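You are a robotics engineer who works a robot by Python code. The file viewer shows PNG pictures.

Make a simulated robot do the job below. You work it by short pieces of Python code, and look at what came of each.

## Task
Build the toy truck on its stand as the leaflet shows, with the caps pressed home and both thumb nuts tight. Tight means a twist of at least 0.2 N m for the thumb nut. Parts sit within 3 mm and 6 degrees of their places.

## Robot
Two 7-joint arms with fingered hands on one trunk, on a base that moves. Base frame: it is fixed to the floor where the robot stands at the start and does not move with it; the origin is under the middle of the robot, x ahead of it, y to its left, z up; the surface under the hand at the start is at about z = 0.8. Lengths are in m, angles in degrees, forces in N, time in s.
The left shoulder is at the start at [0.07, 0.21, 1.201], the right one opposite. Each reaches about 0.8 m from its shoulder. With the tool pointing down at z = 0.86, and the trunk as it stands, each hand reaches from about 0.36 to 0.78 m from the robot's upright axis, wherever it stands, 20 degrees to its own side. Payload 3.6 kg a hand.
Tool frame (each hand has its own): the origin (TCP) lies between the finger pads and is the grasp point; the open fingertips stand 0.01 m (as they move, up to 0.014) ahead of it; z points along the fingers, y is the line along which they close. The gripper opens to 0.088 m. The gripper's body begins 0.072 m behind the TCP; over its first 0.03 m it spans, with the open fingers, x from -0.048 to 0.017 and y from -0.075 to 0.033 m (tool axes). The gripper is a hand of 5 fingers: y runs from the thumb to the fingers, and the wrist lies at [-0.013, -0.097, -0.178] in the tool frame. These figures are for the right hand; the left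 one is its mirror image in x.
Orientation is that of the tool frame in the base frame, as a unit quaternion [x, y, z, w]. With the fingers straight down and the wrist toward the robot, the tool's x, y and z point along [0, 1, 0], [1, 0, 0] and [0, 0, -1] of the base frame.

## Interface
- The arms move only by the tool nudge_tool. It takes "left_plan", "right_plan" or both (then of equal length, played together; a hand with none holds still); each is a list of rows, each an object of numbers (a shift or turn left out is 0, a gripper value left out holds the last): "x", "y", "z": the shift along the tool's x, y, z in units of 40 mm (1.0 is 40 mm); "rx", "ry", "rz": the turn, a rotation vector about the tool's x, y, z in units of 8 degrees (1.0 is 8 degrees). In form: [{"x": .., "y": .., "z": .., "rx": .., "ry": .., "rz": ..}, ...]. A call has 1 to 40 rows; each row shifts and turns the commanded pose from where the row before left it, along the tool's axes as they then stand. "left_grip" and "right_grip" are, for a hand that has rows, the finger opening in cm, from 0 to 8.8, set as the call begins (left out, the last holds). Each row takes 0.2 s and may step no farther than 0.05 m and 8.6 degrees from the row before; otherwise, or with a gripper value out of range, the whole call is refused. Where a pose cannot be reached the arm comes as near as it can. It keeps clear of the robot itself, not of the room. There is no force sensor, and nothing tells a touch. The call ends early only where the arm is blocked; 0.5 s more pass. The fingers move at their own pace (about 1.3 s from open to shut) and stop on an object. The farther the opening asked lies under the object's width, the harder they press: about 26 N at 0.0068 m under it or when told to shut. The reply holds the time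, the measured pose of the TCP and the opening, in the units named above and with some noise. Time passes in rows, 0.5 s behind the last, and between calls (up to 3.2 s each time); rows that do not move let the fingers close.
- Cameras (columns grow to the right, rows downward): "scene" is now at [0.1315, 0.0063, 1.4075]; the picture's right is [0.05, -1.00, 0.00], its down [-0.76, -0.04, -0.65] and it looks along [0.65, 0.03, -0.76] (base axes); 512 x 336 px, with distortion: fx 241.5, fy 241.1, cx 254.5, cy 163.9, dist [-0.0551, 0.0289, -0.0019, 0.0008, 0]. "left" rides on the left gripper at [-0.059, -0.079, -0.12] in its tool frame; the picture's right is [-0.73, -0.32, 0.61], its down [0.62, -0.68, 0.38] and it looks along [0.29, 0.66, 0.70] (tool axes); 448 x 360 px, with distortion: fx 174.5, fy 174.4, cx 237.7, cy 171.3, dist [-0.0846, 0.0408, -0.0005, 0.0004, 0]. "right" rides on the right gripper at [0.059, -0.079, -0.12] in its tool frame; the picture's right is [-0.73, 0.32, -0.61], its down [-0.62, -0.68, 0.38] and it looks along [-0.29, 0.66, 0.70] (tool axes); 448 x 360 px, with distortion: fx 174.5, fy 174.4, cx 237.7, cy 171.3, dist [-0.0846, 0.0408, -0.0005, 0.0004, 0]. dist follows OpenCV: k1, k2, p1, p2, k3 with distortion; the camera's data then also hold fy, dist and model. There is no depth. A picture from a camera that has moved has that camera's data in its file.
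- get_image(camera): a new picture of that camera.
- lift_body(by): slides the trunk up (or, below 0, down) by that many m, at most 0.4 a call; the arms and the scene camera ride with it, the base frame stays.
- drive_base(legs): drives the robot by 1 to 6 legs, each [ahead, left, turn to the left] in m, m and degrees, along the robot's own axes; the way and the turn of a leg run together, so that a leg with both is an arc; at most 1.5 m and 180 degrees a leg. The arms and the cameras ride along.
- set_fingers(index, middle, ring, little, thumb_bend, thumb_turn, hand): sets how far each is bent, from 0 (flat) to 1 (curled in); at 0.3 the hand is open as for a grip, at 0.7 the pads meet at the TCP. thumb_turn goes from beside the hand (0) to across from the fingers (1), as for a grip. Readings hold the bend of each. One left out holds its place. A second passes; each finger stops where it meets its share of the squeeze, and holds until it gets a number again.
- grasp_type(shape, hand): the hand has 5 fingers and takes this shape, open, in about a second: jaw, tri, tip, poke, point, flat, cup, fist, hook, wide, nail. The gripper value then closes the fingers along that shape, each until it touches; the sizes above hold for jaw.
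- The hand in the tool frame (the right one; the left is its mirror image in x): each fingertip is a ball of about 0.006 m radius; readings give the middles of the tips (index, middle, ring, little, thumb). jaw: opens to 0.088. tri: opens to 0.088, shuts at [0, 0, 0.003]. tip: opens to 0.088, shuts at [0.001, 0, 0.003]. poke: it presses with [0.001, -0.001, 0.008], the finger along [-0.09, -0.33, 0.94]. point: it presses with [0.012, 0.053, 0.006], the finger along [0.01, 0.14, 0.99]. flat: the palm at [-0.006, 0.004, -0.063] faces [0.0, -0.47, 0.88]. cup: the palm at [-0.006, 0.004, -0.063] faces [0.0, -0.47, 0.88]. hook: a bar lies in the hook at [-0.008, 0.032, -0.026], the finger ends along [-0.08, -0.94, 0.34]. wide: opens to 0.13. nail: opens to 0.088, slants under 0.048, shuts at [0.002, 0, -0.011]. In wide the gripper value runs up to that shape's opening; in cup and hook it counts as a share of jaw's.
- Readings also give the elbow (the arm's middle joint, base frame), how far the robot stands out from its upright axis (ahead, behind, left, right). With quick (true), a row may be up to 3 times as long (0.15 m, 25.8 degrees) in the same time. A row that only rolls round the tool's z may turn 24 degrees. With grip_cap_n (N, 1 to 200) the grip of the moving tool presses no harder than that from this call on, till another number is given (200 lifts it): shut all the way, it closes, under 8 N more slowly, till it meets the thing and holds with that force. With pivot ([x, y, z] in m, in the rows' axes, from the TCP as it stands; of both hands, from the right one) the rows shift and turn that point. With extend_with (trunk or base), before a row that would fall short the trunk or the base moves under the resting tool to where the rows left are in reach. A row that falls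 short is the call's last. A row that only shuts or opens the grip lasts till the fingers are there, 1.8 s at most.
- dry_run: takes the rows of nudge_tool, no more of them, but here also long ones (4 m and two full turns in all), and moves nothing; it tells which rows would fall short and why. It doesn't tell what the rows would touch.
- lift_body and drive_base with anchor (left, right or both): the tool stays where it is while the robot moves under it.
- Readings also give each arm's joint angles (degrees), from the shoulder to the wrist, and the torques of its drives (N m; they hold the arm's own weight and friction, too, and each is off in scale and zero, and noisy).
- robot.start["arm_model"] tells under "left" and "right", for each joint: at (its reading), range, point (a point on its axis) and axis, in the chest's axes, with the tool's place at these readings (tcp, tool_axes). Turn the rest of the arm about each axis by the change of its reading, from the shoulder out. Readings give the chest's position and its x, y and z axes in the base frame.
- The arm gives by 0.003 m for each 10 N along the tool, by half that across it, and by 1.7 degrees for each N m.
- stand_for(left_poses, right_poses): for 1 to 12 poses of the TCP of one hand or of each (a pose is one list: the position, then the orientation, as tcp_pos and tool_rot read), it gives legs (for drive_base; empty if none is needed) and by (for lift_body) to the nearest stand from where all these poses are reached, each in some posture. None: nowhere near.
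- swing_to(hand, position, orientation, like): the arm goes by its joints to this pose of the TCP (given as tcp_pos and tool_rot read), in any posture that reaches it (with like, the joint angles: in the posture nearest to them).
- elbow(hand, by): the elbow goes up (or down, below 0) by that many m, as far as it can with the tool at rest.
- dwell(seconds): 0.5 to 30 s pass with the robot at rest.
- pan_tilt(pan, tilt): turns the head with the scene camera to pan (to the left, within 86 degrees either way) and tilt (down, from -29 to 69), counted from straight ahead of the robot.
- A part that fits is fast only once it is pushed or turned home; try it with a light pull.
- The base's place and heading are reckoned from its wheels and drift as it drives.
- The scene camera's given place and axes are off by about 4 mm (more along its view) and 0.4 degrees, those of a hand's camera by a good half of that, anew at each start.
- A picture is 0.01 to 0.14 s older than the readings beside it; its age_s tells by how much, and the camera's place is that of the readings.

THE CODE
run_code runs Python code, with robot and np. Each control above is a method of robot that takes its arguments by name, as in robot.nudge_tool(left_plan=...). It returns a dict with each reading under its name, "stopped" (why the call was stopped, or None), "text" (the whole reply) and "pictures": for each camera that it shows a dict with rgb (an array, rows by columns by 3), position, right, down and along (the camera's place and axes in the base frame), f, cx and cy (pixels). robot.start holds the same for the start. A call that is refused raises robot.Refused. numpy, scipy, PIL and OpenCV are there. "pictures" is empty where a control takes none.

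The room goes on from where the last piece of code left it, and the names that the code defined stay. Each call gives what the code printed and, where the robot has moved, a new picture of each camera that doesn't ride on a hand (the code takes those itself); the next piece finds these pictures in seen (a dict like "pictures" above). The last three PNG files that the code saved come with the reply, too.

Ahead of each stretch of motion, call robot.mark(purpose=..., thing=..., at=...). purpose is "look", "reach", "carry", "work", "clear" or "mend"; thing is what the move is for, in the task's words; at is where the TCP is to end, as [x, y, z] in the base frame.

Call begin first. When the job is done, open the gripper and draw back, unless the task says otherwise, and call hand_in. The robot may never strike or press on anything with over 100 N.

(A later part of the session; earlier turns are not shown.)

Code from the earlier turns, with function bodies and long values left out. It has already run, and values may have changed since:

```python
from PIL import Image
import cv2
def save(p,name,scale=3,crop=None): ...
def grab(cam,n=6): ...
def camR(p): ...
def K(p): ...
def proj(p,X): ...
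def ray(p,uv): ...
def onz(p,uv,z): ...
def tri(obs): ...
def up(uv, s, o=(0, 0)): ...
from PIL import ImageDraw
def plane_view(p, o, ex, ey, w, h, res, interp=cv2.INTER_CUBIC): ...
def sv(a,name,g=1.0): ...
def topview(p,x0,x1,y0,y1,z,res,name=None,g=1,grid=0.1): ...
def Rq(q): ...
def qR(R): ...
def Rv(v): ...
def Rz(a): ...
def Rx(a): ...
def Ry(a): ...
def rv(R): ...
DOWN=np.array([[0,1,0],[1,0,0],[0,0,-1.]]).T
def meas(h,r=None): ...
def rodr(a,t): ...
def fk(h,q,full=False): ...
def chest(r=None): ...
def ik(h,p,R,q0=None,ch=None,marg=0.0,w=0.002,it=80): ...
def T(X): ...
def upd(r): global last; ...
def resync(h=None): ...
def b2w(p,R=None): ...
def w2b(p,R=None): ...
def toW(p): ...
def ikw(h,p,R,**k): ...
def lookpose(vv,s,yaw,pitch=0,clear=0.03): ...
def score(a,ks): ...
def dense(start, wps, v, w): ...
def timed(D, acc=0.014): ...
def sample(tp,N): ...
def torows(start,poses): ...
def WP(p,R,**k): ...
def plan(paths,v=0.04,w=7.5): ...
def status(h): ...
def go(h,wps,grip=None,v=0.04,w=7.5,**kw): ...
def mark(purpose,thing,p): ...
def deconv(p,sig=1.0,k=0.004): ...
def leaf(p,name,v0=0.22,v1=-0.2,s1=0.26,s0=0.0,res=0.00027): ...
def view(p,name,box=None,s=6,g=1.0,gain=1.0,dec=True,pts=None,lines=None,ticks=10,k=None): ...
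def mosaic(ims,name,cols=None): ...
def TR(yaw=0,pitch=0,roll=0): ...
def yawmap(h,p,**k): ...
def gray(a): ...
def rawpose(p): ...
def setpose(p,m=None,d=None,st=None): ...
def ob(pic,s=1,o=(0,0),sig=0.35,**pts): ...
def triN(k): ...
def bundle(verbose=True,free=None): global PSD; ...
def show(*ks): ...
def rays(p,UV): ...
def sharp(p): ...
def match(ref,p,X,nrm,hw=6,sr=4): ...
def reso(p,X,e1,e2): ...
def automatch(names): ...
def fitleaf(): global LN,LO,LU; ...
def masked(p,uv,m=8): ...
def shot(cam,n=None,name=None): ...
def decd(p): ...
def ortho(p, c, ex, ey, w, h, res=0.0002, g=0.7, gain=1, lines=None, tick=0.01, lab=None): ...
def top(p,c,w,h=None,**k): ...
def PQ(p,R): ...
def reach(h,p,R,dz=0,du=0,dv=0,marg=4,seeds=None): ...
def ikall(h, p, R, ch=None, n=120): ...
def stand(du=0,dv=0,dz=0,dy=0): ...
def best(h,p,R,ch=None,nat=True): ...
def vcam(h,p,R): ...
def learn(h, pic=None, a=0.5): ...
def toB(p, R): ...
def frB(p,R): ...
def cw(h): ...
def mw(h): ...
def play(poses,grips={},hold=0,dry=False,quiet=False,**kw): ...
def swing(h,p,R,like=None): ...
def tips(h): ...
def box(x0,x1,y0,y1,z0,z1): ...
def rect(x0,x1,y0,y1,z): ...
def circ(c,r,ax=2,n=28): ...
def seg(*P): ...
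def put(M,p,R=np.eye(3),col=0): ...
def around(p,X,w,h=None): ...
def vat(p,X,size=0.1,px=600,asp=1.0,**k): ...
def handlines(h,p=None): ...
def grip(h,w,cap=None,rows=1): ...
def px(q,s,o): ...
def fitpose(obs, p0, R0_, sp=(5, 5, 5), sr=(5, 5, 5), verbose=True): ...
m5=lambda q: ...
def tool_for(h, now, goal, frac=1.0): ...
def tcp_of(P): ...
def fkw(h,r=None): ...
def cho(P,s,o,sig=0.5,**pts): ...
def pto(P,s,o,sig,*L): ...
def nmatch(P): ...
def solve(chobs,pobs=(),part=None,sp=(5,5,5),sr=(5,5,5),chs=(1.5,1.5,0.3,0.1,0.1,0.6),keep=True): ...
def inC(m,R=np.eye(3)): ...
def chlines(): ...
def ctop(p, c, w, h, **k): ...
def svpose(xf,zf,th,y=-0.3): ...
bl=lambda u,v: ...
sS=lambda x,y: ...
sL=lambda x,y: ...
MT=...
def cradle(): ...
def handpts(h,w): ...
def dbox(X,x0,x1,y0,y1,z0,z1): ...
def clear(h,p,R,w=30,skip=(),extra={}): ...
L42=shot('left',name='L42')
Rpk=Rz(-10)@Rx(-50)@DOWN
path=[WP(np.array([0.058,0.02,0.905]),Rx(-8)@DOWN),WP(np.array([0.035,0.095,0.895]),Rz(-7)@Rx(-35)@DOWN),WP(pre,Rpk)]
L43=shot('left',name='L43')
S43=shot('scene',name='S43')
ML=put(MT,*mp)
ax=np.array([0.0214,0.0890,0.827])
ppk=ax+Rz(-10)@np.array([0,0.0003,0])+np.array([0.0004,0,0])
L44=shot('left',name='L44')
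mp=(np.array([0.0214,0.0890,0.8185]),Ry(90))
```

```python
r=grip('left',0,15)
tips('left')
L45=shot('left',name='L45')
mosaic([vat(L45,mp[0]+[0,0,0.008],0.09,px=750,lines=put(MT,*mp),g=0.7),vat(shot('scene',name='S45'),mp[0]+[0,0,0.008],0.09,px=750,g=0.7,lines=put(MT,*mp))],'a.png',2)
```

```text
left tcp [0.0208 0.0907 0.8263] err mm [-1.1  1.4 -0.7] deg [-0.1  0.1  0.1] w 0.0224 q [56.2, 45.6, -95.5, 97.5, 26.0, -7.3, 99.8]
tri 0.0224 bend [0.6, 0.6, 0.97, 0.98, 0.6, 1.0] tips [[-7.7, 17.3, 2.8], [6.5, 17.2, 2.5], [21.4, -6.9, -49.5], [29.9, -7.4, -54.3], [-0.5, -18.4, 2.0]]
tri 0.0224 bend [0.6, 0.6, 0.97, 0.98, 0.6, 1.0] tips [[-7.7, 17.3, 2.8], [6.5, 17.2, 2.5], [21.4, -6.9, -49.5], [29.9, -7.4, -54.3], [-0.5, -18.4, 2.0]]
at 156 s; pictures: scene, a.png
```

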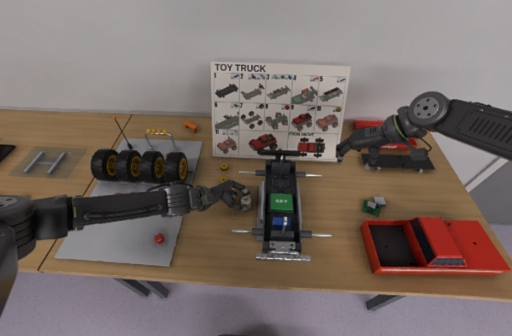

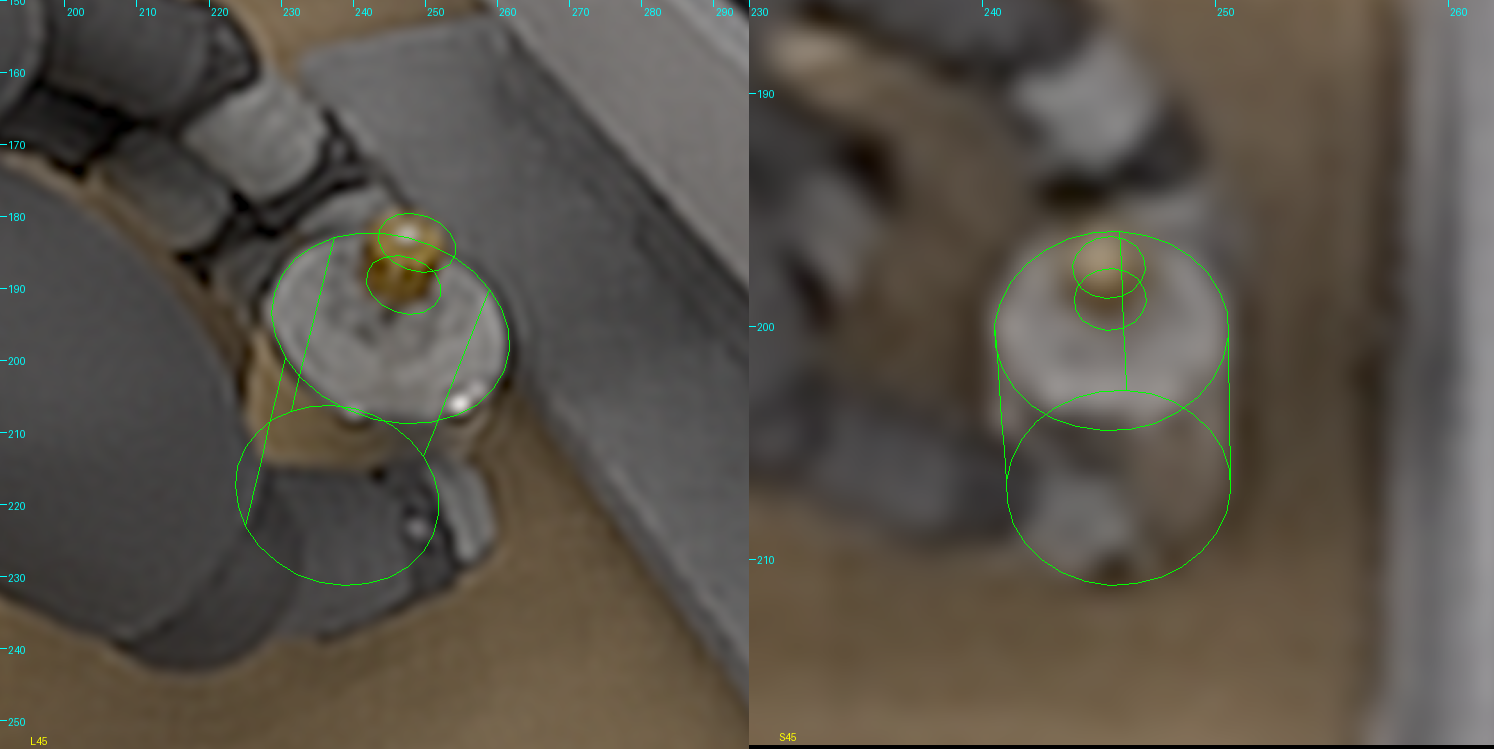

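```python
mark('carry','motor',inC((61.8,-3,11))[0])
p,R=cw('left')
r=go('left',[WP(p+[0,0,0.018],R)],v=0.012)
tips('left')
L46=shot('left',name='L46')
p5,R5=tcp_of(L45); p6,R6=tcp_of(L46)
inh=(R5.T@(mp[0]+np.array([0,0.0005,0])-p5),R5.T@mp[1])
mp6=(p6+R6@inh[0],R6@inh[1])
mosaic([vat(L46,mp6[0]+[0,0,0.008],0.09,px=750,lines=put(MT,*mp6),g=0.7),vat(shot('scene',name='S46'),mp6[0]+[0,0,0.008],0.09,px=750,g=0.7,lines=put(MT,*mp6))],'a.png',2)
```

```text
left tcp [0.0199 0.0886 0.8453] err mm [-2.  -0.7  0.3] deg [-0.1  0.1  0.1] w 0.0213 q [58.9, 47.0, -96.4, 100.7, 27.6, -9.2, 100.0]
tri 0.0213 bend [0.61, 0.61, 1.0, 1.0, 0.6, 1.0] tips [[-6.4, 15.9, 3.2], [7.0, 16.1, 2.9], [19.7, -4.8, -54.8], [29.7, -6.3, -58.7], [-1.5, -18.3, 3.2]]
at 157 s; pictures: scene, a.png
```

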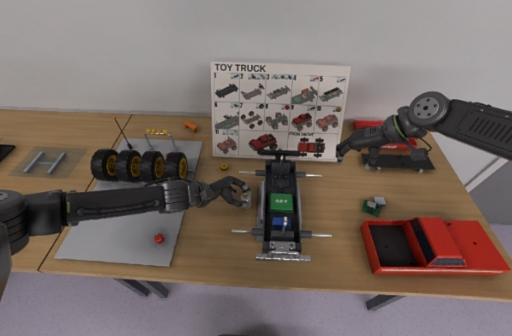

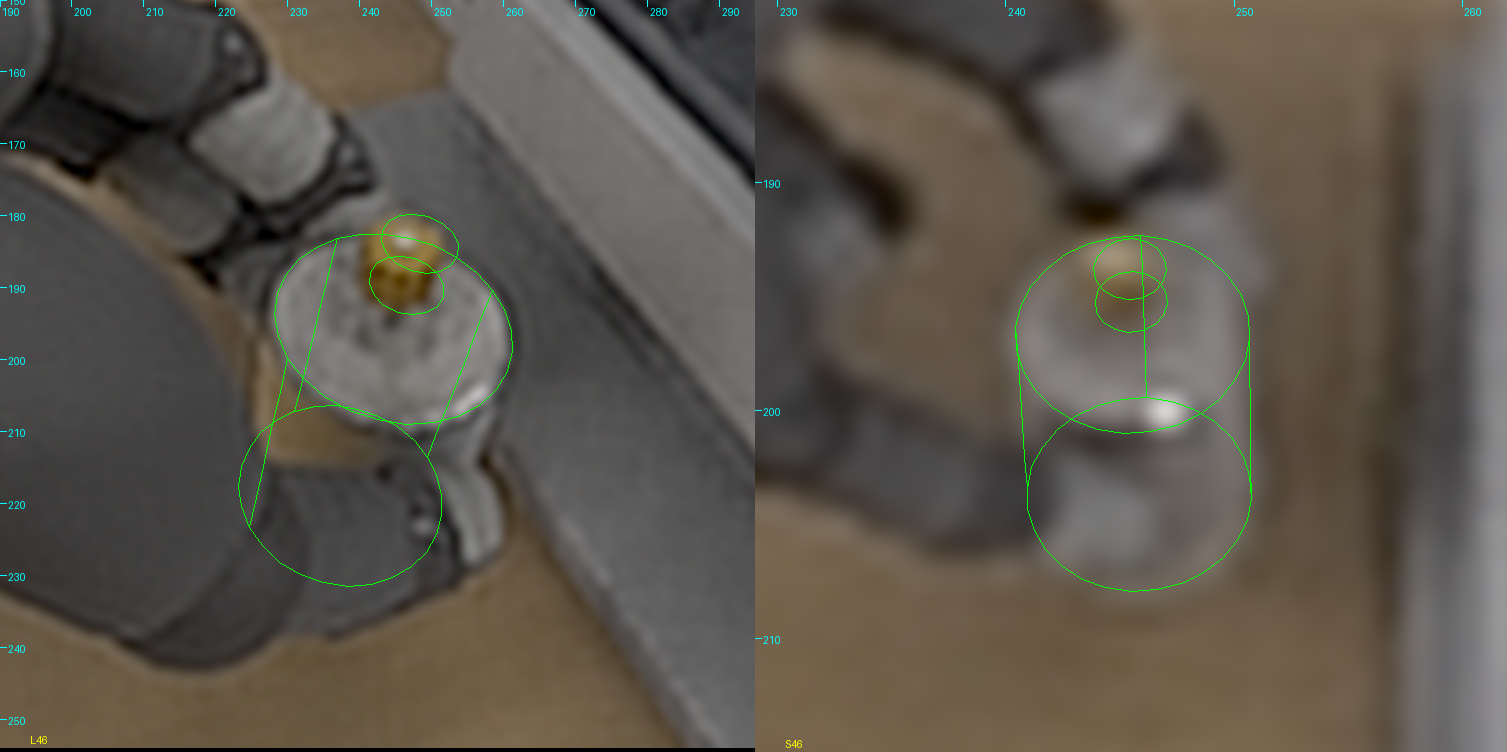

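```python
axm=Rx(75)@np.array([0,0,1.])
Rpl=Ry(-5)@Rx(25)@DOWN
pp=inC((61.8,-4,25))[0]
path=[WP(np.array([0.026,0.082,0.89]),Rz(-8)@Rx(-38)@DOWN),WP(np.array([0.05,0.035,0.915]),Rz(-3)@Ry(-3)@Rx(-5)@DOWN),WP(pp+[-0.003,0.002,0.014],Ry(-5)@Rx(22)@DOWN),WP(pp,Rpl,v=0.012)]
r=go('left',path,dry=True,v=0.03)
```

```text
12 rows: every row is in reach
at 157 s; pictures: scene
```

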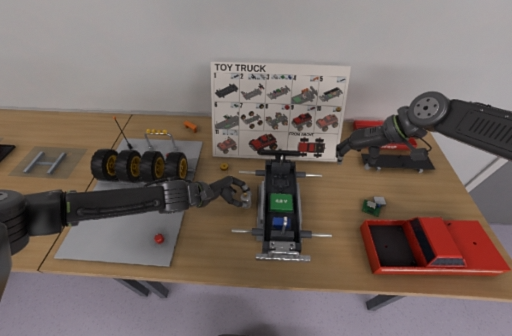

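```python
r=go('left',path,v=0.03)
tips('left')
L47=shot('left',name='L47'); R47=shot('right',name='R47'); S47=shot('scene',name='S47')
automatch(['L47','R47']); bundle(False)
p7,R7=tcp_of(L47)
mp7=(p7+R7@inh[0],R7@inh[1])
c=inC((61.8,0,8))[0]
LL=put(MT,*mp7)+cradle()
mosaic([vat(L47,c,0.1,px=750,lines=LL,g=0.55),vat(R47,c,0.1,px=750,lines=LL,g=0.55),vat(L47,c,0.1,px=750,g=0.55),vat(R47,c,0.1,px=750,g=0.55)],'a.png',2)
view(S47,'b.png',box=(230,140,330,240),s=8,lines=LL,g=0.6)
print(p7,mp7[0],-mp7[1][:,0])
```

```text
left tcp [ 0.0704 -0.0076  0.8946] err mm [0.2 0.3 0.3] deg [-0.1  0.3 -0. ] w 0.0204 q [89.8, -11.8, -123.7, 73.6, 55.6, -81.9, 92.1]
tri 0.0204 bend [0.61, 0.61, 1.0, 1.0, 0.6, 1.0] tips [[-6.4, 15.9, 3.2], [7.5, 16.5, 2.7], [21.3, -3.9, -55.6], [30.9, -5.6, -59.6], [-1.5, -18.3, 3.2]]
[ 0.0697 -0.0074  0.8947] [ 0.0703 -0.0004  0.8917] [-0.0204 -0.9661  0.2574]
at 160 s; pictures: scene, a.png, b.png
```

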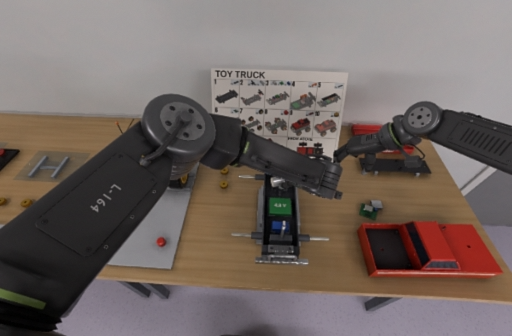

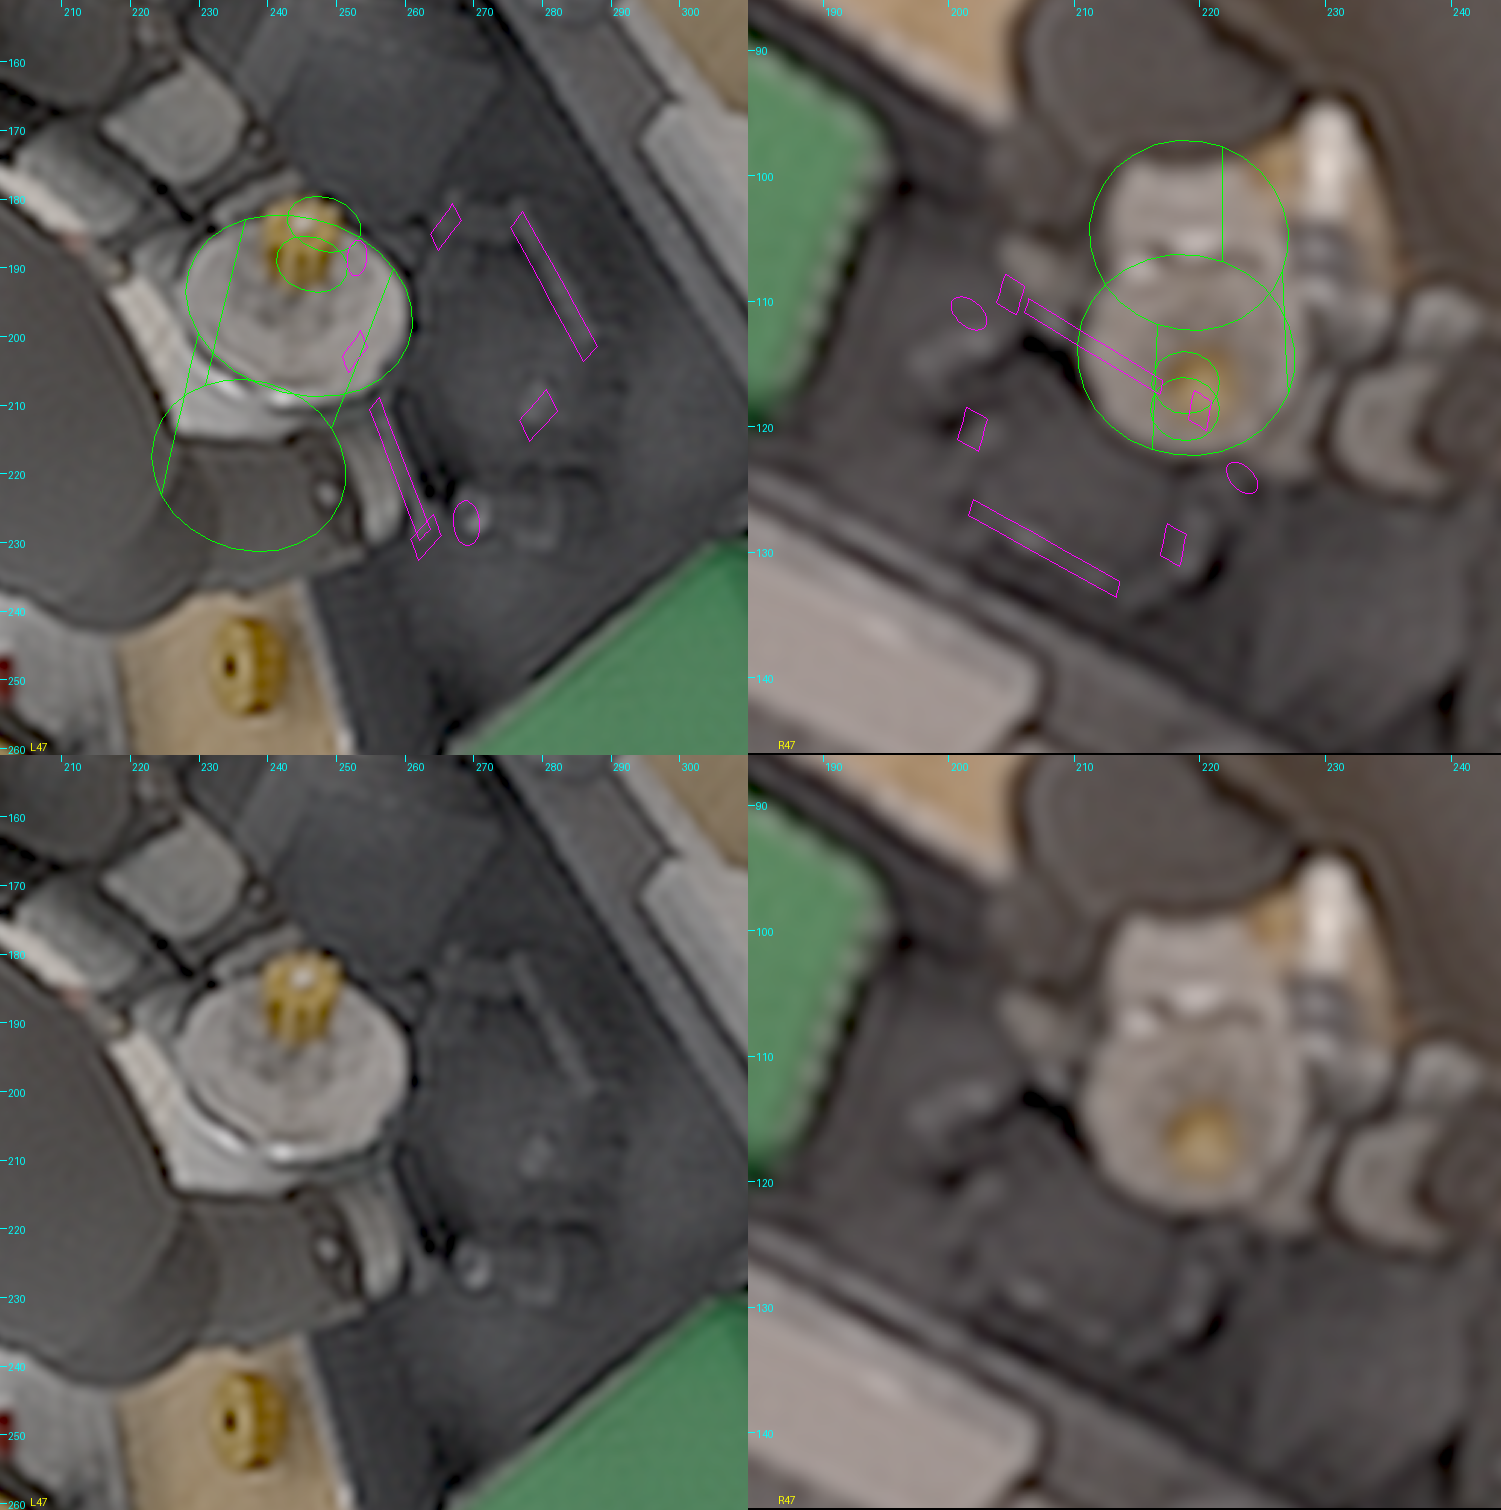

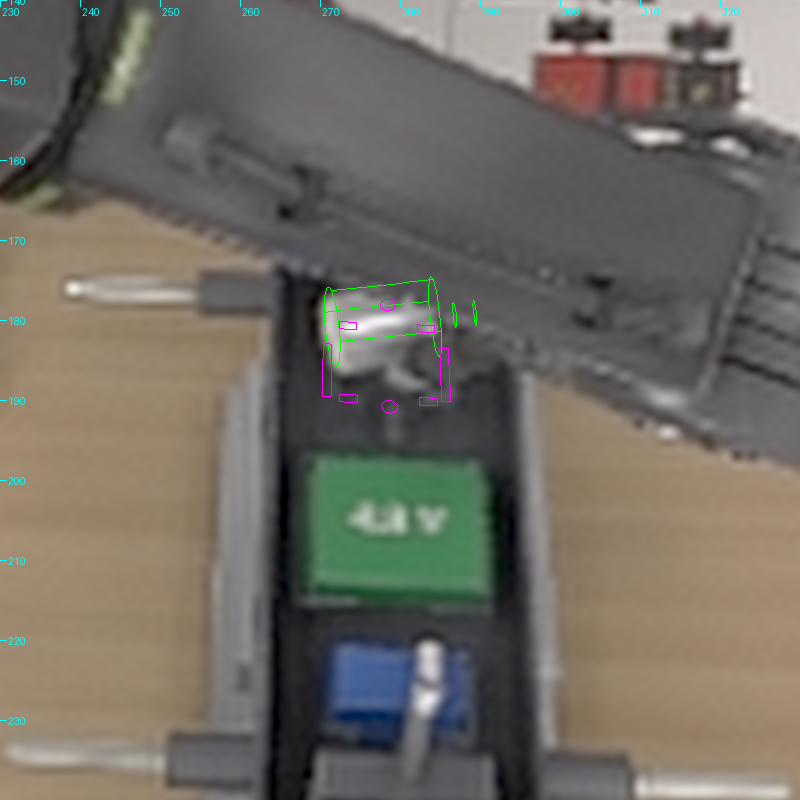

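```python
import dis
im=vat(L47,c,0.1,px=750)
print(im.info, [a for a in vars(im) if not a.startswith('_')])
print(px((0,0),1,(0,0)), px((10,10),2,(100,100)))
print(pto(L47,1,(0,0),0.5,((1,2,3),(245,183)))[0][1:])
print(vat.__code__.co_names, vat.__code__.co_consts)
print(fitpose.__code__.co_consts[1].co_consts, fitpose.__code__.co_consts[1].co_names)
```

```text
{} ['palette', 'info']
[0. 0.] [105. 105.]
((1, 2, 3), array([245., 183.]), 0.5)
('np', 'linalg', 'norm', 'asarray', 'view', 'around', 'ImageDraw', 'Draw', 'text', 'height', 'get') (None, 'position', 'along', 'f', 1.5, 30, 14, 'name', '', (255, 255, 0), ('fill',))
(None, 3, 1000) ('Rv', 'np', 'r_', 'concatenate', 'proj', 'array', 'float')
at 160 s; pictures: none, as the robot has not moved
```

```python
COL=[(0,255,0),(255,0,255),(0,255,255),(255,255,0),(255,128,0),(255,0,0)]
def pan(P,X,size=0.1,lines=None,g=0.6,gain=1.0,n=750,dec=True,up=True,h=None):
    X=np.asarray(X,float); h=h or n
    c=proj(P,X).ravel()
    d=X-P['position']; dist=np.linalg.norm(d); d=d/dist
    # virtual pinhole camera looking straight at X, upright
    ref=np.array([0,0,1.]) if abs(d[2])<0.97 else np.array([1.,0,0])
    ex=np.cross(d,ref); ex/=np.linalg.norm(ex); ey=np.cross(d,ex)
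    res=size/n
    xs,ys=np.meshgrid((np.arange(n)-n/2)*res,(np.arange(h)-h/2)*res)
    W=X+xs[...,None]*ex+ys[...,None]*ey
    uv=proj(P,W.reshape(-1,3)).reshape(h,n,2).astype(np.float32)
    a=decd(P) if dec else P['rgb']
    a=np.asarray(a,np.float32)
    b=cv2.remap(a,uv[...,0],uv[...,1],cv2.INTER_CUBIC)
    b=255*np.clip(b*gain/255,0,1)**g
    im=Image.fromarray(b.astype(np.uint8)); dr=ImageDraw.Draw(im)
    def to(Y):
        Y=np.atleast_2d(Y)-P['position']; t=dist/(Y@d); Q=Y*t[:,None]+P['position']-X
        return np.c_[Q@ex/res+n/2,Q@ey/res+h/2]
    for L,cc in (lines or []):
        q=to(np.array(L)); dr.line([tuple(x) for x in q],fill=COL[cc%6])
    dr.text((3,h-12),P.get('name',''),fill=(255,255,0))
    im.back=lambda x,y:(P,proj(P,X+(x-n/2)*res*ex+(y-h/2)*res*ey).ravel())
    return im
MOS={}
def mos(ims,name='a.png',cols=2):
    w=max(i.width for i in ims); h=max(i.height for i in ims); rows=(len(ims)+cols-1)//cols
    M=Image.new('RGB',(w*cols,h*rows))
    for k,i in enumerate(ims): M.paste(i,((k%cols)*w,(k//cols)*h))
    d=ImageDraw.Draw(M)
    for x in range(0,M.width,50): d.line([(x,0),(x,5)],fill=(0,255,255)); 
    for x in range(0,M.width,100): d.text((x+2,5),str(x),fill=(0,255,255))
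    for y in range(0,M.height,50): d.line([(0,y),(5,y)],fill=(0,255,255))
    for y in range(100,M.height,100): d.text((6,y-5),str(y),fill=(0,255,255))
    M.save(name); MOS[name[0]]=(ims,w,h,cols)
def at(x,y,m='a'):
    ims,w,h,cols=MOS[m]; k=int(y//h)*cols+int(x//w)
    return ims[k].back(x%w,y%h)
print(np.asarray(decd(L47)).max(),np.asarray(decd(L47)).dtype)
def fitp(obs,p0,R0_,sp=(3,3,3),sr=(5,5,5),verbose=True):
    # obs: (model mm,(P,uv),sigma px)
    from scipy.optimize import least_squares
    def f(x):
        p=p0+x[:3]/1000; R=Rv(x[3:])@R0_
        return np.concatenate([(proj(o[1][0],p+R@np.array(o[0],float)/1000).ravel()-o[1][1])/(o[2] if len(o)>2 else 0.4) for o in obs]+[x[:3]/np.array(sp),x[3:]/np.array(sr)])
    r=least_squares(f,np.zeros(6)); sd=np.sqrt(np.diag(np.linalg.inv(r.jac.T@r.jac)))
    if verbose: print('d',np.round(r.x,1),'sd',np.round(sd,1),'res',np.round(r.fun[:-6],1))
    return p0+r.x[:3]/1000,Rv(r.x[3:])@R0_
def toC(p,R=None):
    c,Rc=inC((0,0,0)); q=Rc.T@(np.asarray(p)-c)*1000
    return q if R is None else (q,Rc.T@R)
print(np.round(rv(Rv(np.array([10.,0,0]))),2))
mp7b=fitp([((-34,0,0),(L47,np.array([245.0,183.3]))),((-18,0,0),(L47,np.array([244.4,196.6]))),((-33,0,0),(R47,np.array([220.3,116.7]))),((-18,0,0),(R47,np.array([219.7,114.8]))),((18,0,0),(S47,np.array([271.2,181.7])),0.7)],*mp7)
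print(toC(mp7b[0]),-mp7b[1][:,0])
LL=put(MT,*mp7b)+cradle()
mos([pan(L47,c,0.08,LL),pan(R47,c,0.08,LL),pan(S47,c,0.08,LL),pan(L47,c,0.08,None,g=0.45)])
```

```text
array([-0.6765,  0.7227, -0.1417]), 'along': array([ 0.6933,  0.5601, -0.4535]), 'f': 174.5, 'cx': 237.7, 'cy': 171.3, 'fy': 174.4, 'dist': array([-0.0846,  0.0408, -0.0005,  0.0004,  0.    ]), 'model': 'radial', 'age_s': 0.04, 'rgb': array([[[172.7401, 166.89  , 163.0268],
        [173.3569, 167.7611, 163.7656],
        [172.3192, 167.9777, 163.006 ],
        ...,
        [115.0072,  93.8242,  67.6146],
        [116.2893,  94.6625,  67.7497],
        [117.0331,  95.0571,  67.7823]],

       [[172.7321, 167.2385, 162.8777],
        [173.433 , 168.0934, 163.7018],
        [172.956 , 168.4022, 163.1871],
        ...,
        [115.1144,  94.2025,  66.5056],
        [115.7726,  94.3294,  66.768 ],
        [116.199 ,  94.28  ,  67.1397]],

       [[172.387 , 167.0083, 162.692 ],
        [172.7663, 167.1702, 163.0255],
        [173.1098, 167.792 , 162.954 ],
        ...,
        [115.3445,  94.0629,  65.8332],
        [115.4659,  93.8678,  66.1258],
        [115.5161,  93.5988,  66.6337]],

       ...,

       [[ 31.0198,  25.4187,  20.3394],
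        [ 31.6057,  25.4894,  19.7718],
        [ 31.3296,  24.8013,  18.6985],
        ...,
        [129.7704, 126.2387, 124.6745],
        [112.3175, 106.9023, 104.8156],
        [ 93.284 ,  85.5896,  82.7947]],

       [[ 29.791 ,  24.4143,  19.5035],
        [ 31.2401,  25.5263,  19.8302],
        [ 31.2316,  25.1811,  19.7159],
        ...,
        [116.0609, 114.2201, 113.631 ],
        [114.736 , 111.4804, 110.3253],
        [109.2423, 103.623 , 101.7342]],

       [[ 29.1686,  23.7092,  19.1988],
        [ 31.1213,  25.816 ,  20.3938],
        [ 31.4495,  26.164 ,  21.358 ],
        ...,
        [ 98.2145,  97.2813,  97.9236],
        [107.3486, 105.6822, 105.4161],
        [112.0455, 108.3725, 107.0405]]], shape=(360, 448, 3)), 'cam': 'left', 't': 160.5, 'read': {'stopped': None, 'text': "t: 160.5\nleft_tcp_pos: [0.6247, 0.1161, 0.8946]\nleft_tool_rot: [0.779, 0.587, 0.197, -0.096]\nleft_grip_width: 0.0204\nleft_shape: tri\nleft_bend: [0.61, 0.61, 1.0, 1.0, 0.6, 1.0]\nleft_fingertips: [[-0.0064, 0.0159, 0.0032], [0.0075, 0.0165, 0.0027], [0.0213, -0.0039, -0.0556], [0.0309, -0.0056, -0.0596], [-0.0015, -0.0183, 0.0032]]\nleft_joint angles: [89.8, -11.8, -123.7, 73.6, 55.6, -81.9, 92.1]\nleft_joint torques: [14.58, 0.68, 4.22, -1.56, -0.58, -0.41, 0.0]\nleft_elbow: [0.5106, 0.3403, 1.2073]\nright_tcp_pos: [0.579, -0.0556, 0.95]\nright_tool_rot: [0.3, 0.954, 0.0, 0.001]\nright_grip_width: 0.0541\nright_shape: tri\nright_bend: [0.46, 0.45, 0.95, 0.96, 0.45, 0.99]\nright_fingertips: [[0.0074, 0.0327, 0.0042], [-0.0081, 0.0325, 0.0037], [-0.0214, -0.0049, -0.0463], [-0.0301, -0.0068, -0.0521], [0.0009, -0.0347, 0.0025]]\nright_joint angles: [85.9, 55.2, -100.7, 85.1, 119.9, -50.9, -57.0]\nright_joint torques: [13.84, 0.93, 6.17, 0.6, 0.45, 0.1, 0.05]\nright_elbow: [0.2488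, -0.1704, 1.2009]\nleft joints allow a turn about the tool's z of: [120.0, -10.0]\ntrunk travel left (down, up): [-0.737, 0.203]\nrobot x, y, heading: [0.1293, 0.3305, -17.7]\nstands out: [0.603, 0.267, 0.272, 0.516]\nchest position: [0.1288, 0.329, 1.2213]\nchest axes: [[0.9539, -0.3002, -0.0034], [0.3002, 0.9539, 0.0017], [0.0027, -0.0026, 1.0]]\nhead pan, tilt: [3.1, 49.3]", 't': 160.5, 'left_tcp_pos': [0.6247, 0.1161, 0.8946], 'left_tool_rot': [0.779, 0.587, 0.197, -0.096], 'left_grip_width': 0.0204, 'left_shape': 'tri', 'left_bend': [0.61, 0.61, 1.0, 1.0, 0.6, 1.0], 'left_fingertips': [[-0.0064, 0.0159, 0.0032], [0.0075, 0.0165, 0.0027], [0.0213, -0.0039, -0.0556], [0.0309, -0.0056, -0.0596], [-0.0015, -0.0183, 0.0032]], 'left_joint angles': [89.8, -11.8, -123.7, 73.6, 55.6, -81.9, 92.1], 'left_joint torques': [14.58, 0.68, 4.22, -1.56, -0.58, -0.41, 0.0], 'left_elbow': [0.5106, 0.3403, 1.2073], 'right_tcp_pos': [0.579, -0.0556, 0.95], 'right_tool_rot': [0.3, 0.954, 0.0, 0.001], 'right_grip_width': 0.0541, 'right_shape': 'tri', 'right_bend': [0.46, 0.45, 0.95, 0.96, 0.45, 0.99], 'right_fingertips': [[0.0074, 0.0327, 0.0042], [-0.0081, 0.0325, 0.0037], [-0.0214, -0.0049, -0.0463], [-0.0301, -0.0068, -0.0521], [0.0009, -0.0347, 0.0025]], 'right_joint angles': [85.9, 55.2, -100.7, 85.1, 119.9, -50.9, -57.0], 'right_joint torques': [13.84, 0.93, 6.17, 0.6, 0.45, 0.1, 0.05], 'right_elbow': [0.2488, -0.1704, 1.2009], "left joints allow a turn about the tool's z of": [120.0, -10.0], 'trunk travel left (down, up)': [-0.737, 0.203], 'robot x, y, heading': [0.1293, 0.3305, -17.7], 'stands out': [0.603, 0.267, 0.272, 0.516], 'chest position': [0.1288, 0.329, 1.2213], 'chest axes': [[0.9539, -0.3002, -0.0034], [0.3002, 0.9539, 0.0017], [0.0027, -0.0026, 1.0]], 'head pan, tilt':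 [3.1, 49.3]}, 'raw': (array([-0.0153, -0.1128,  0.9715]), array([[-0.2499, -0.673 ,  0.6961],
       [-0.4019,  0.7262,  0.5578],
       [-0.8809, -0.1403, -0.452 ]])), 'stand': 2, 'cmd': {'left': (array([ 0.0702, -0.0078,  0.8943]), array([[-0.0368,  0.9962,  0.079 ],
       [ 0.9063, -0.    ,  0.4226],
       [ 0.421 ,  0.0872, -0.9029]])), 'right': (array([ 0.075 , -0.1851,  0.95  ]), array([[-0.9511,  0.309 ,  0.    ],
       [ 0.309 ,  0.9511,  0.    ],
       [ 0.    ,  0.    , -1.    ]]))}, 'rp': (array([-0.0156, -0.1124,  0.9716]), array([[-0.251 , -0.6726,  0.6961],
       [-0.4019,  0.7266,  0.5572],
       [-0.8806, -0.1399, -0.4527]])), 'name': 'L47', 'g': array([[168.4125, 168.2958, 168.1833, ...,  94.9625,  95.3417,  95.3333],
       [168.1292, 168.4375, 168.1875, ...,  95.05  ,  95.1417,  95.275 ],
       [168.1583, 168.2125, 168.2417, ...,  94.9667,  95.1417,  95.0792],
       ...,
       [ 26.0208,  26.0667,  25.9042, ..., 109.275 , 105.3583,  99.8542],
       [ 25.5667,  26.1375,  25.8667, ..., 109.0208, 107.9708, 105.6542],
       [ 25.6208,  25.8042,  25.825 , ..., 105.8417, 106.625 , 107.825 ]], shape=(360, 448), dtype=float32), 'd': array([-0.8493,  0.3417,  0.0527,  0.0011,  0.0291,  0.0169]), 'dec': array([[[172.7401, 166.89  , 163.0268],
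        [173.3569, 167.7611, 163.7656],
        [172.3192, 167.9777, 163.006 ],
        ...,
        [115.0072,  93.8242,  67.6146],
        [116.2893,  94.6625,  67.7497],
        [117.0331,  95.0571,  67.7823]],

       [[172.7321, 167.2385, 162.8777],
        [173.433 , 168.0934, 163.7018],
        [172.956 , 168.4022, 163.1871],
        ...,
        [115.1144,  94.2025,  66.5056],
        [115.7726,  94.3294,  66.768 ],
        [116.199 ,  94.28  ,  67.1397]],

       [[172.387 , 167.0083, 162.692 ],
        [172.7663, 167.1702, 163.0255],
        [173.1098, 167.792 , 162.954 ],
        ...,
        [115.3445,  94.0629,  65.8332],
        [115.4659,  93.8678,  66.1258],
        [115.5161,  93.5988,  66.6337]],

       ...,

       [[ 31.0198,  25.4187,  20.3394],
        [ 31.6057,  25.4894,  19.7718],
        [ 31.3296,  24.8013,  18.6985],
        ...,
        [129.7704, 126.2387, 124.6745],
        [112.3175, 106.9023, 104.8156],
        [ 93.284 ,  85.5896,  82.7947]],

       [[ 29.791 ,  24.4143,  19.5035],
        [ 31.2401,  25.5263,  19.8302],
        [ 31.2316,  25.1811,  19.7159],
        ...,
        [116.0609, 114.2201, 113.631 ],
        [114.736 , 111.4804, 110.3253],
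        [109.2423, 103.623 , 101.7342]],

       [[ 29.1686,  23.7092,  19.1988],
        [ 31.1213,  25.816 ,  20.3938],
        [ 31.4495,  26.164 ,  21.358 ],
        ...,
        [ 98.2145,  97.2813,  97.9236],
        [107.3486, 105.6822, 105.4161],
        [112.0455, 108.3725, 107.0405]]], shape=(360, 448, 3))} object
[10.  0.  0.]
d [ 0.8  1.9 -3.8 -9.   0.4  0.9] sd [0.8 0.8 0.8 1.4 4.7 2.2] res [-0.1  0.8 -0.7 -1.2 -0.3  1.9 -1.  -1.7 -0.1  0.5]
[62.6267  5.3048 18.6093] [-0.0031 -0.9144  0.4047]
Traceback (most recent call last):
  File "code100", line 58, in <module>
    mos([pan(L47,c,0.08,LL),pan(R47,c,0.08,LL),pan(S47,c,0.08,LL),pan(L47,c,0.08,None,g=0.45)])
         ~~~^^^^^^^^^^^^^^^
  File "code100", line 15, in pan
    a=np.asarray(a,np.float32)
TypeError: float() argument must be a string or a real number, not 'dict'
at 160 s; pictures: none, as the robot has not moved
```

```python
_decd=decd
import types as _t
def pan(P,X,size=0.1,lines=None,g=0.6,gain=1.0,n=750,dec=True,h=None):
    X=np.asarray(X,float); h=h or n
    d=X-P['position']; dist=np.linalg.norm(d); d=d/dist
    ref=np.array([0,0,1.]) if abs(d[2])<0.97 else np.array([1.,0,0])
    ex=np.cross(d,ref); ex/=np.linalg.norm(ex); ey=np.cross(d,ex)
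    res=size/n
    xs,ys=np.meshgrid((np.arange(n)-n/2)*res,(np.arange(h)-h/2)*res)
    W=X+xs[...,None]*ex+ys[...,None]*ey
    uv=proj(P,W.reshape(-1,3)).reshape(h,n,2).astype(np.float32)
    a=np.asarray((decd(P) if dec else P)['rgb'],np.float32)
    b=cv2.remap(a,uv[...,0],uv[...,1],cv2.INTER_CUBIC)
    b=255*np.clip(b*gain/255,0,1)**g
    im=Image.fromarray(b.astype(np.uint8)); dr=ImageDraw.Draw(im)
    def to(Y):
        Y=np.atleast_2d(Y)-P['position']; t=dist/np.maximum(Y@d,1e-3); Q=Y*t[:,None]+P['position']-X
        return np.c_[Q@ex/res+n/2,Q@ey/res+h/2]
    for L,cc in (lines or []):
        q=to(np.array(L)); dr.line([tuple(x) for x in q],fill=COL[cc%6])
    dr.text((3,h-12),P.get('name',''),fill=(255,255,0))
    im.back=lambda x,y:(P,proj(P,X+(x-n/2)*res*ex+(y-h/2)*res*ey).ravel())
    return im
mos([pan(L47,c,0.08,LL),pan(R47,c,0.08,LL),pan(S47,c,0.08,LL),pan(L47,c,0.08,None,g=0.45)])
```

```text
at 160 s; pictures: a.png
```

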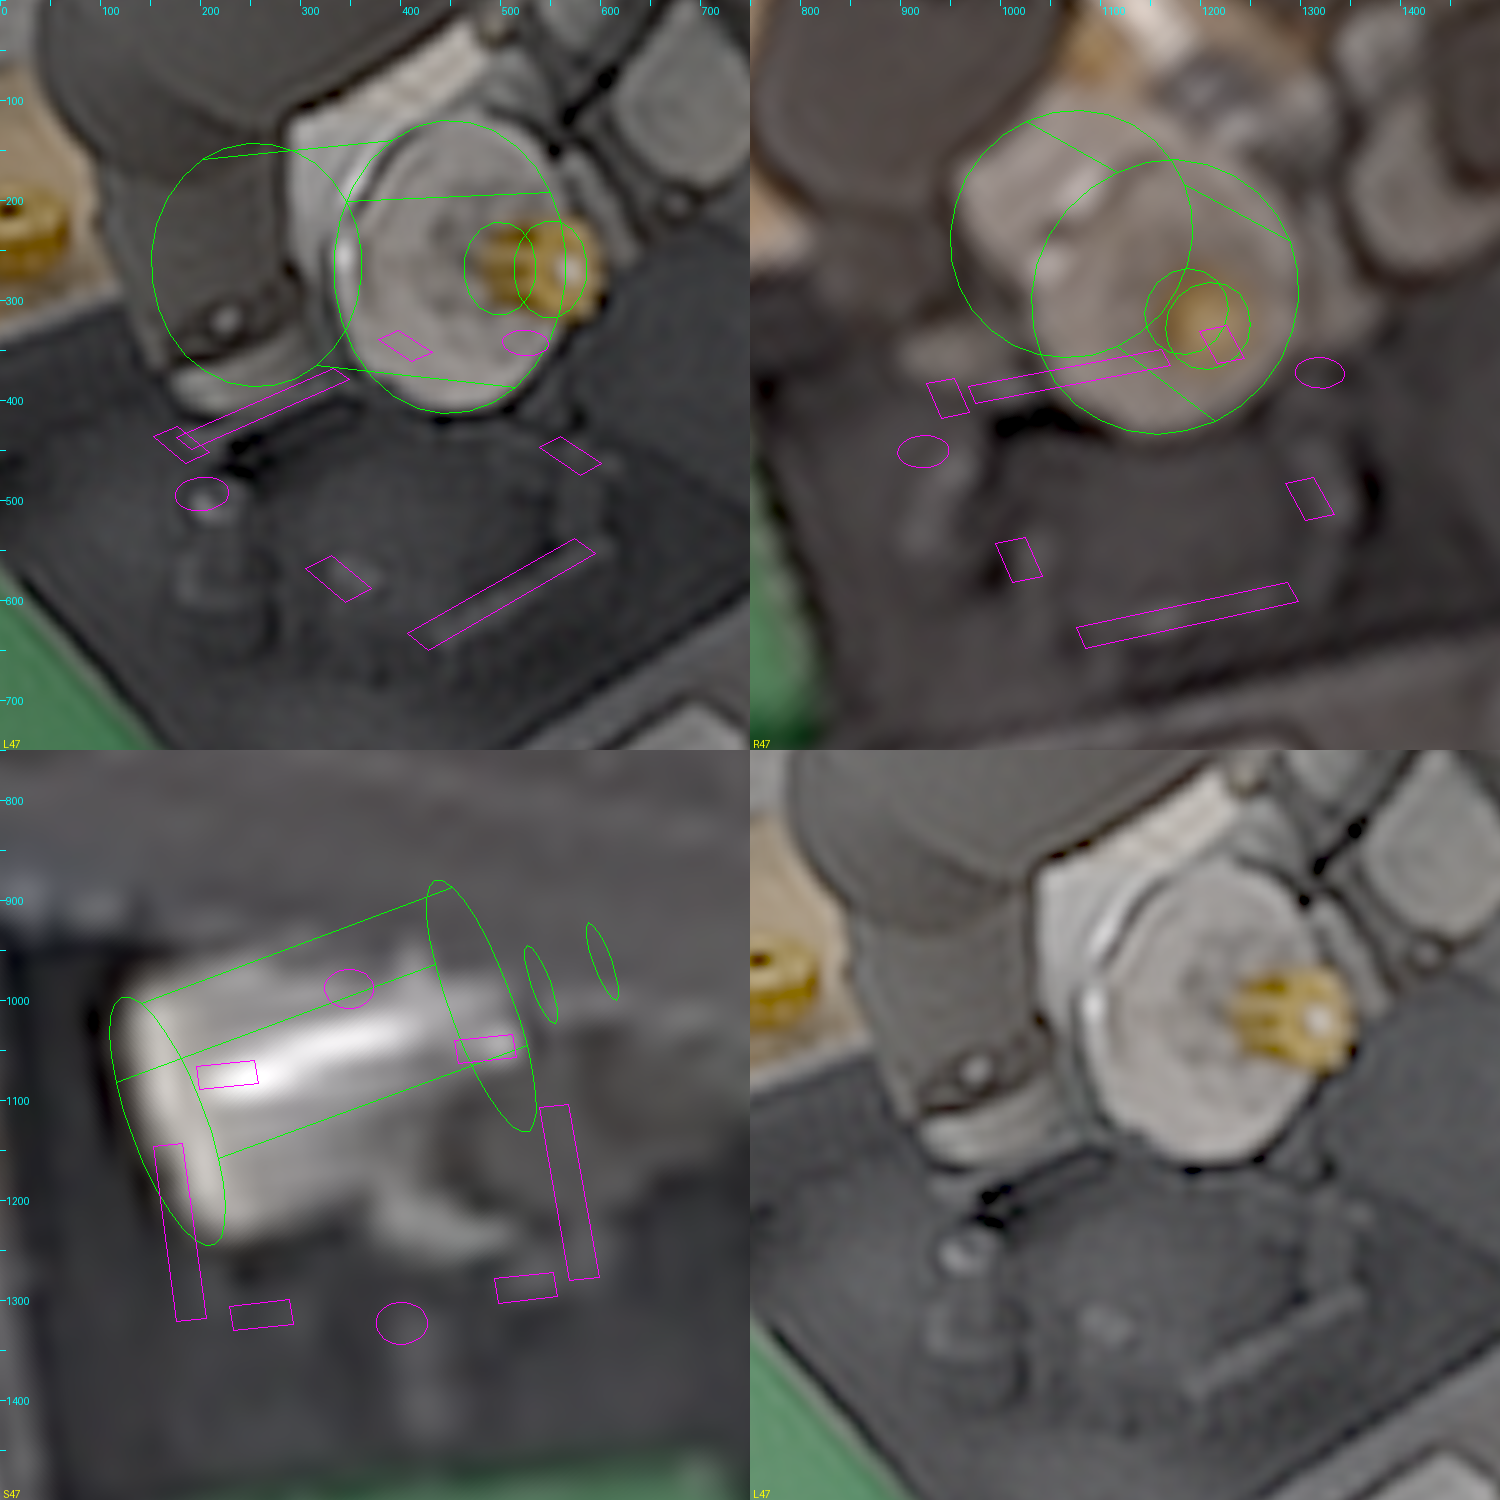

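```python
p,R=cw('left')
r=go('left',[WP(p+[0.0006,-0.0007,-0.0125],R)],v=0.006)
tips('left')
L48=shot('left',name='L48'); R48=shot('right',name='R48'); S48=shot('scene',name='S48')
automatch(['L48','R48']); bundle(False)
p8,R8_=tcp_of(L48)
inh=(R7.T@(mp7b[0]-p7),R7.T@mp7b[1])
mp8=(p8+R8_@inh[0],R8_@inh[1]); print(toC(p8),toC(mp8[0]))
LL=put(MT,*mp8)+cradle()
c=inC((61.8,0,3))[0]
mos([pan(L48,c,0.08,LL),pan(R48,c,0.08,LL),pan(S48,c,0.08,LL),pan(L48,c,0.08,None,g=0.45)])
```

```text
left tcp [ 0.0701 -0.0097  0.8839] err mm [-0.7 -1.2  2.1] deg [-0.1  0.3 -0. ] w 0.0202 q [88.0, -12.5, -124.2, 71.6, 54.7, -81.2, 92.0]
tri 0.0202 bend [0.61, 0.6, 1.0, 1.0, 0.6, 1.0] tips [[-6.4, 15.9, 3.2], [7.1, 16.4, 3.3], [21.3, -3.9, -55.6], [30.9, -5.6, -59.6], [1.1, -18.3, 2.0]]
[61.8563 -4.933  14.767 ] [63.1437  3.9324  7.9252]
at 162 s; pictures: scene, a.png
```

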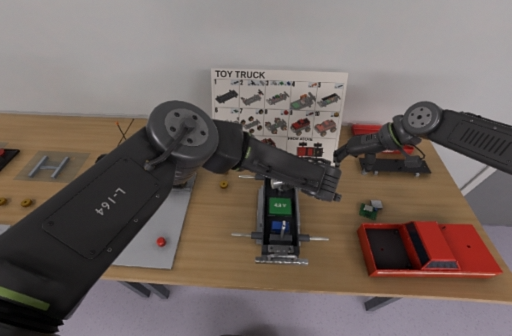

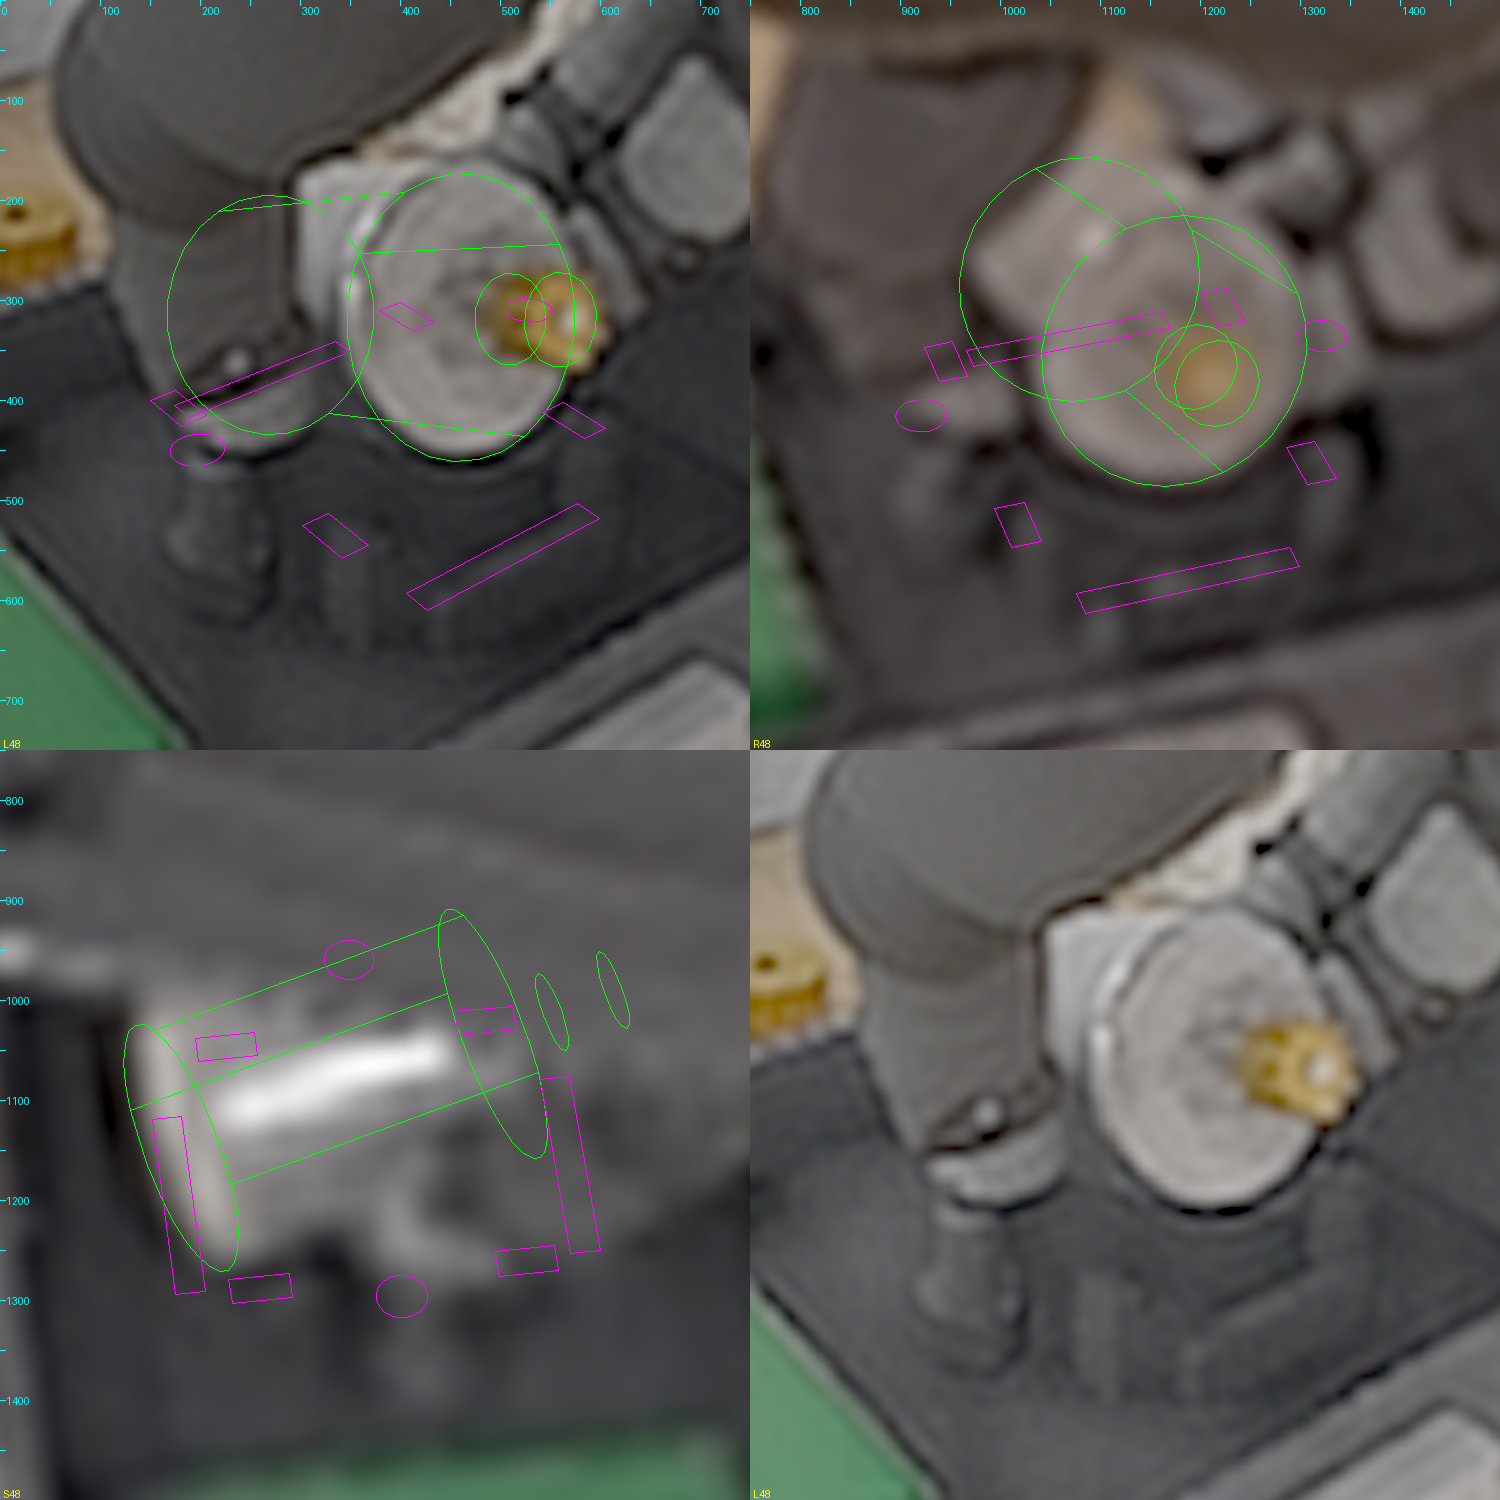

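```python
mark('clear','motor',cw('left')[0])
r=grip('left',3.0)
tips('left')
L49=shot('left',name='L49'); R49=shot('right',name='R49'); S49=shot('scene',name='S49')
automatch(['L49','R49']); bundle(False)
seatM=inC((63,-1.3,0.5),Rz(90))
LL=put(MT,*seatM)
mos([pan(L49,c,0.08,LL),pan(R49,c,0.08,LL),pan(S49,c,0.08,LL),pan(L49,c,0.08,None,g=0.45)])
```

```text
left tcp [ 0.0697 -0.0074  0.8828] err mm [-1.1  1.1  1. ] deg [ 0.1 -0.2  0. ] w 0.0323 q [87.9, -12.5, -124.5, 71.9, 54.3, -81.2, 92.5]
tri 0.0323 bend [0.57, 0.56, 1.0, 1.0, 0.55, 1.0] tips [[-8.7, 20.5, 3.7], [6.6, 20.9, 2.7], [20.7, -4.5, -52.3], [31.0, -5.7, -58.2], [-0.8, -22.2, 2.2]]
tri 0.0323 bend [0.57, 0.56, 1.0, 1.0, 0.55, 1.0] tips [[-8.7, 20.5, 3.7], [6.6, 20.9, 2.7], [20.7, -4.5, -52.3], [31.0, -5.7, -58.2], [-0.8, -22.2, 2.2]]
at 163 s; pictures: scene, a.png
```

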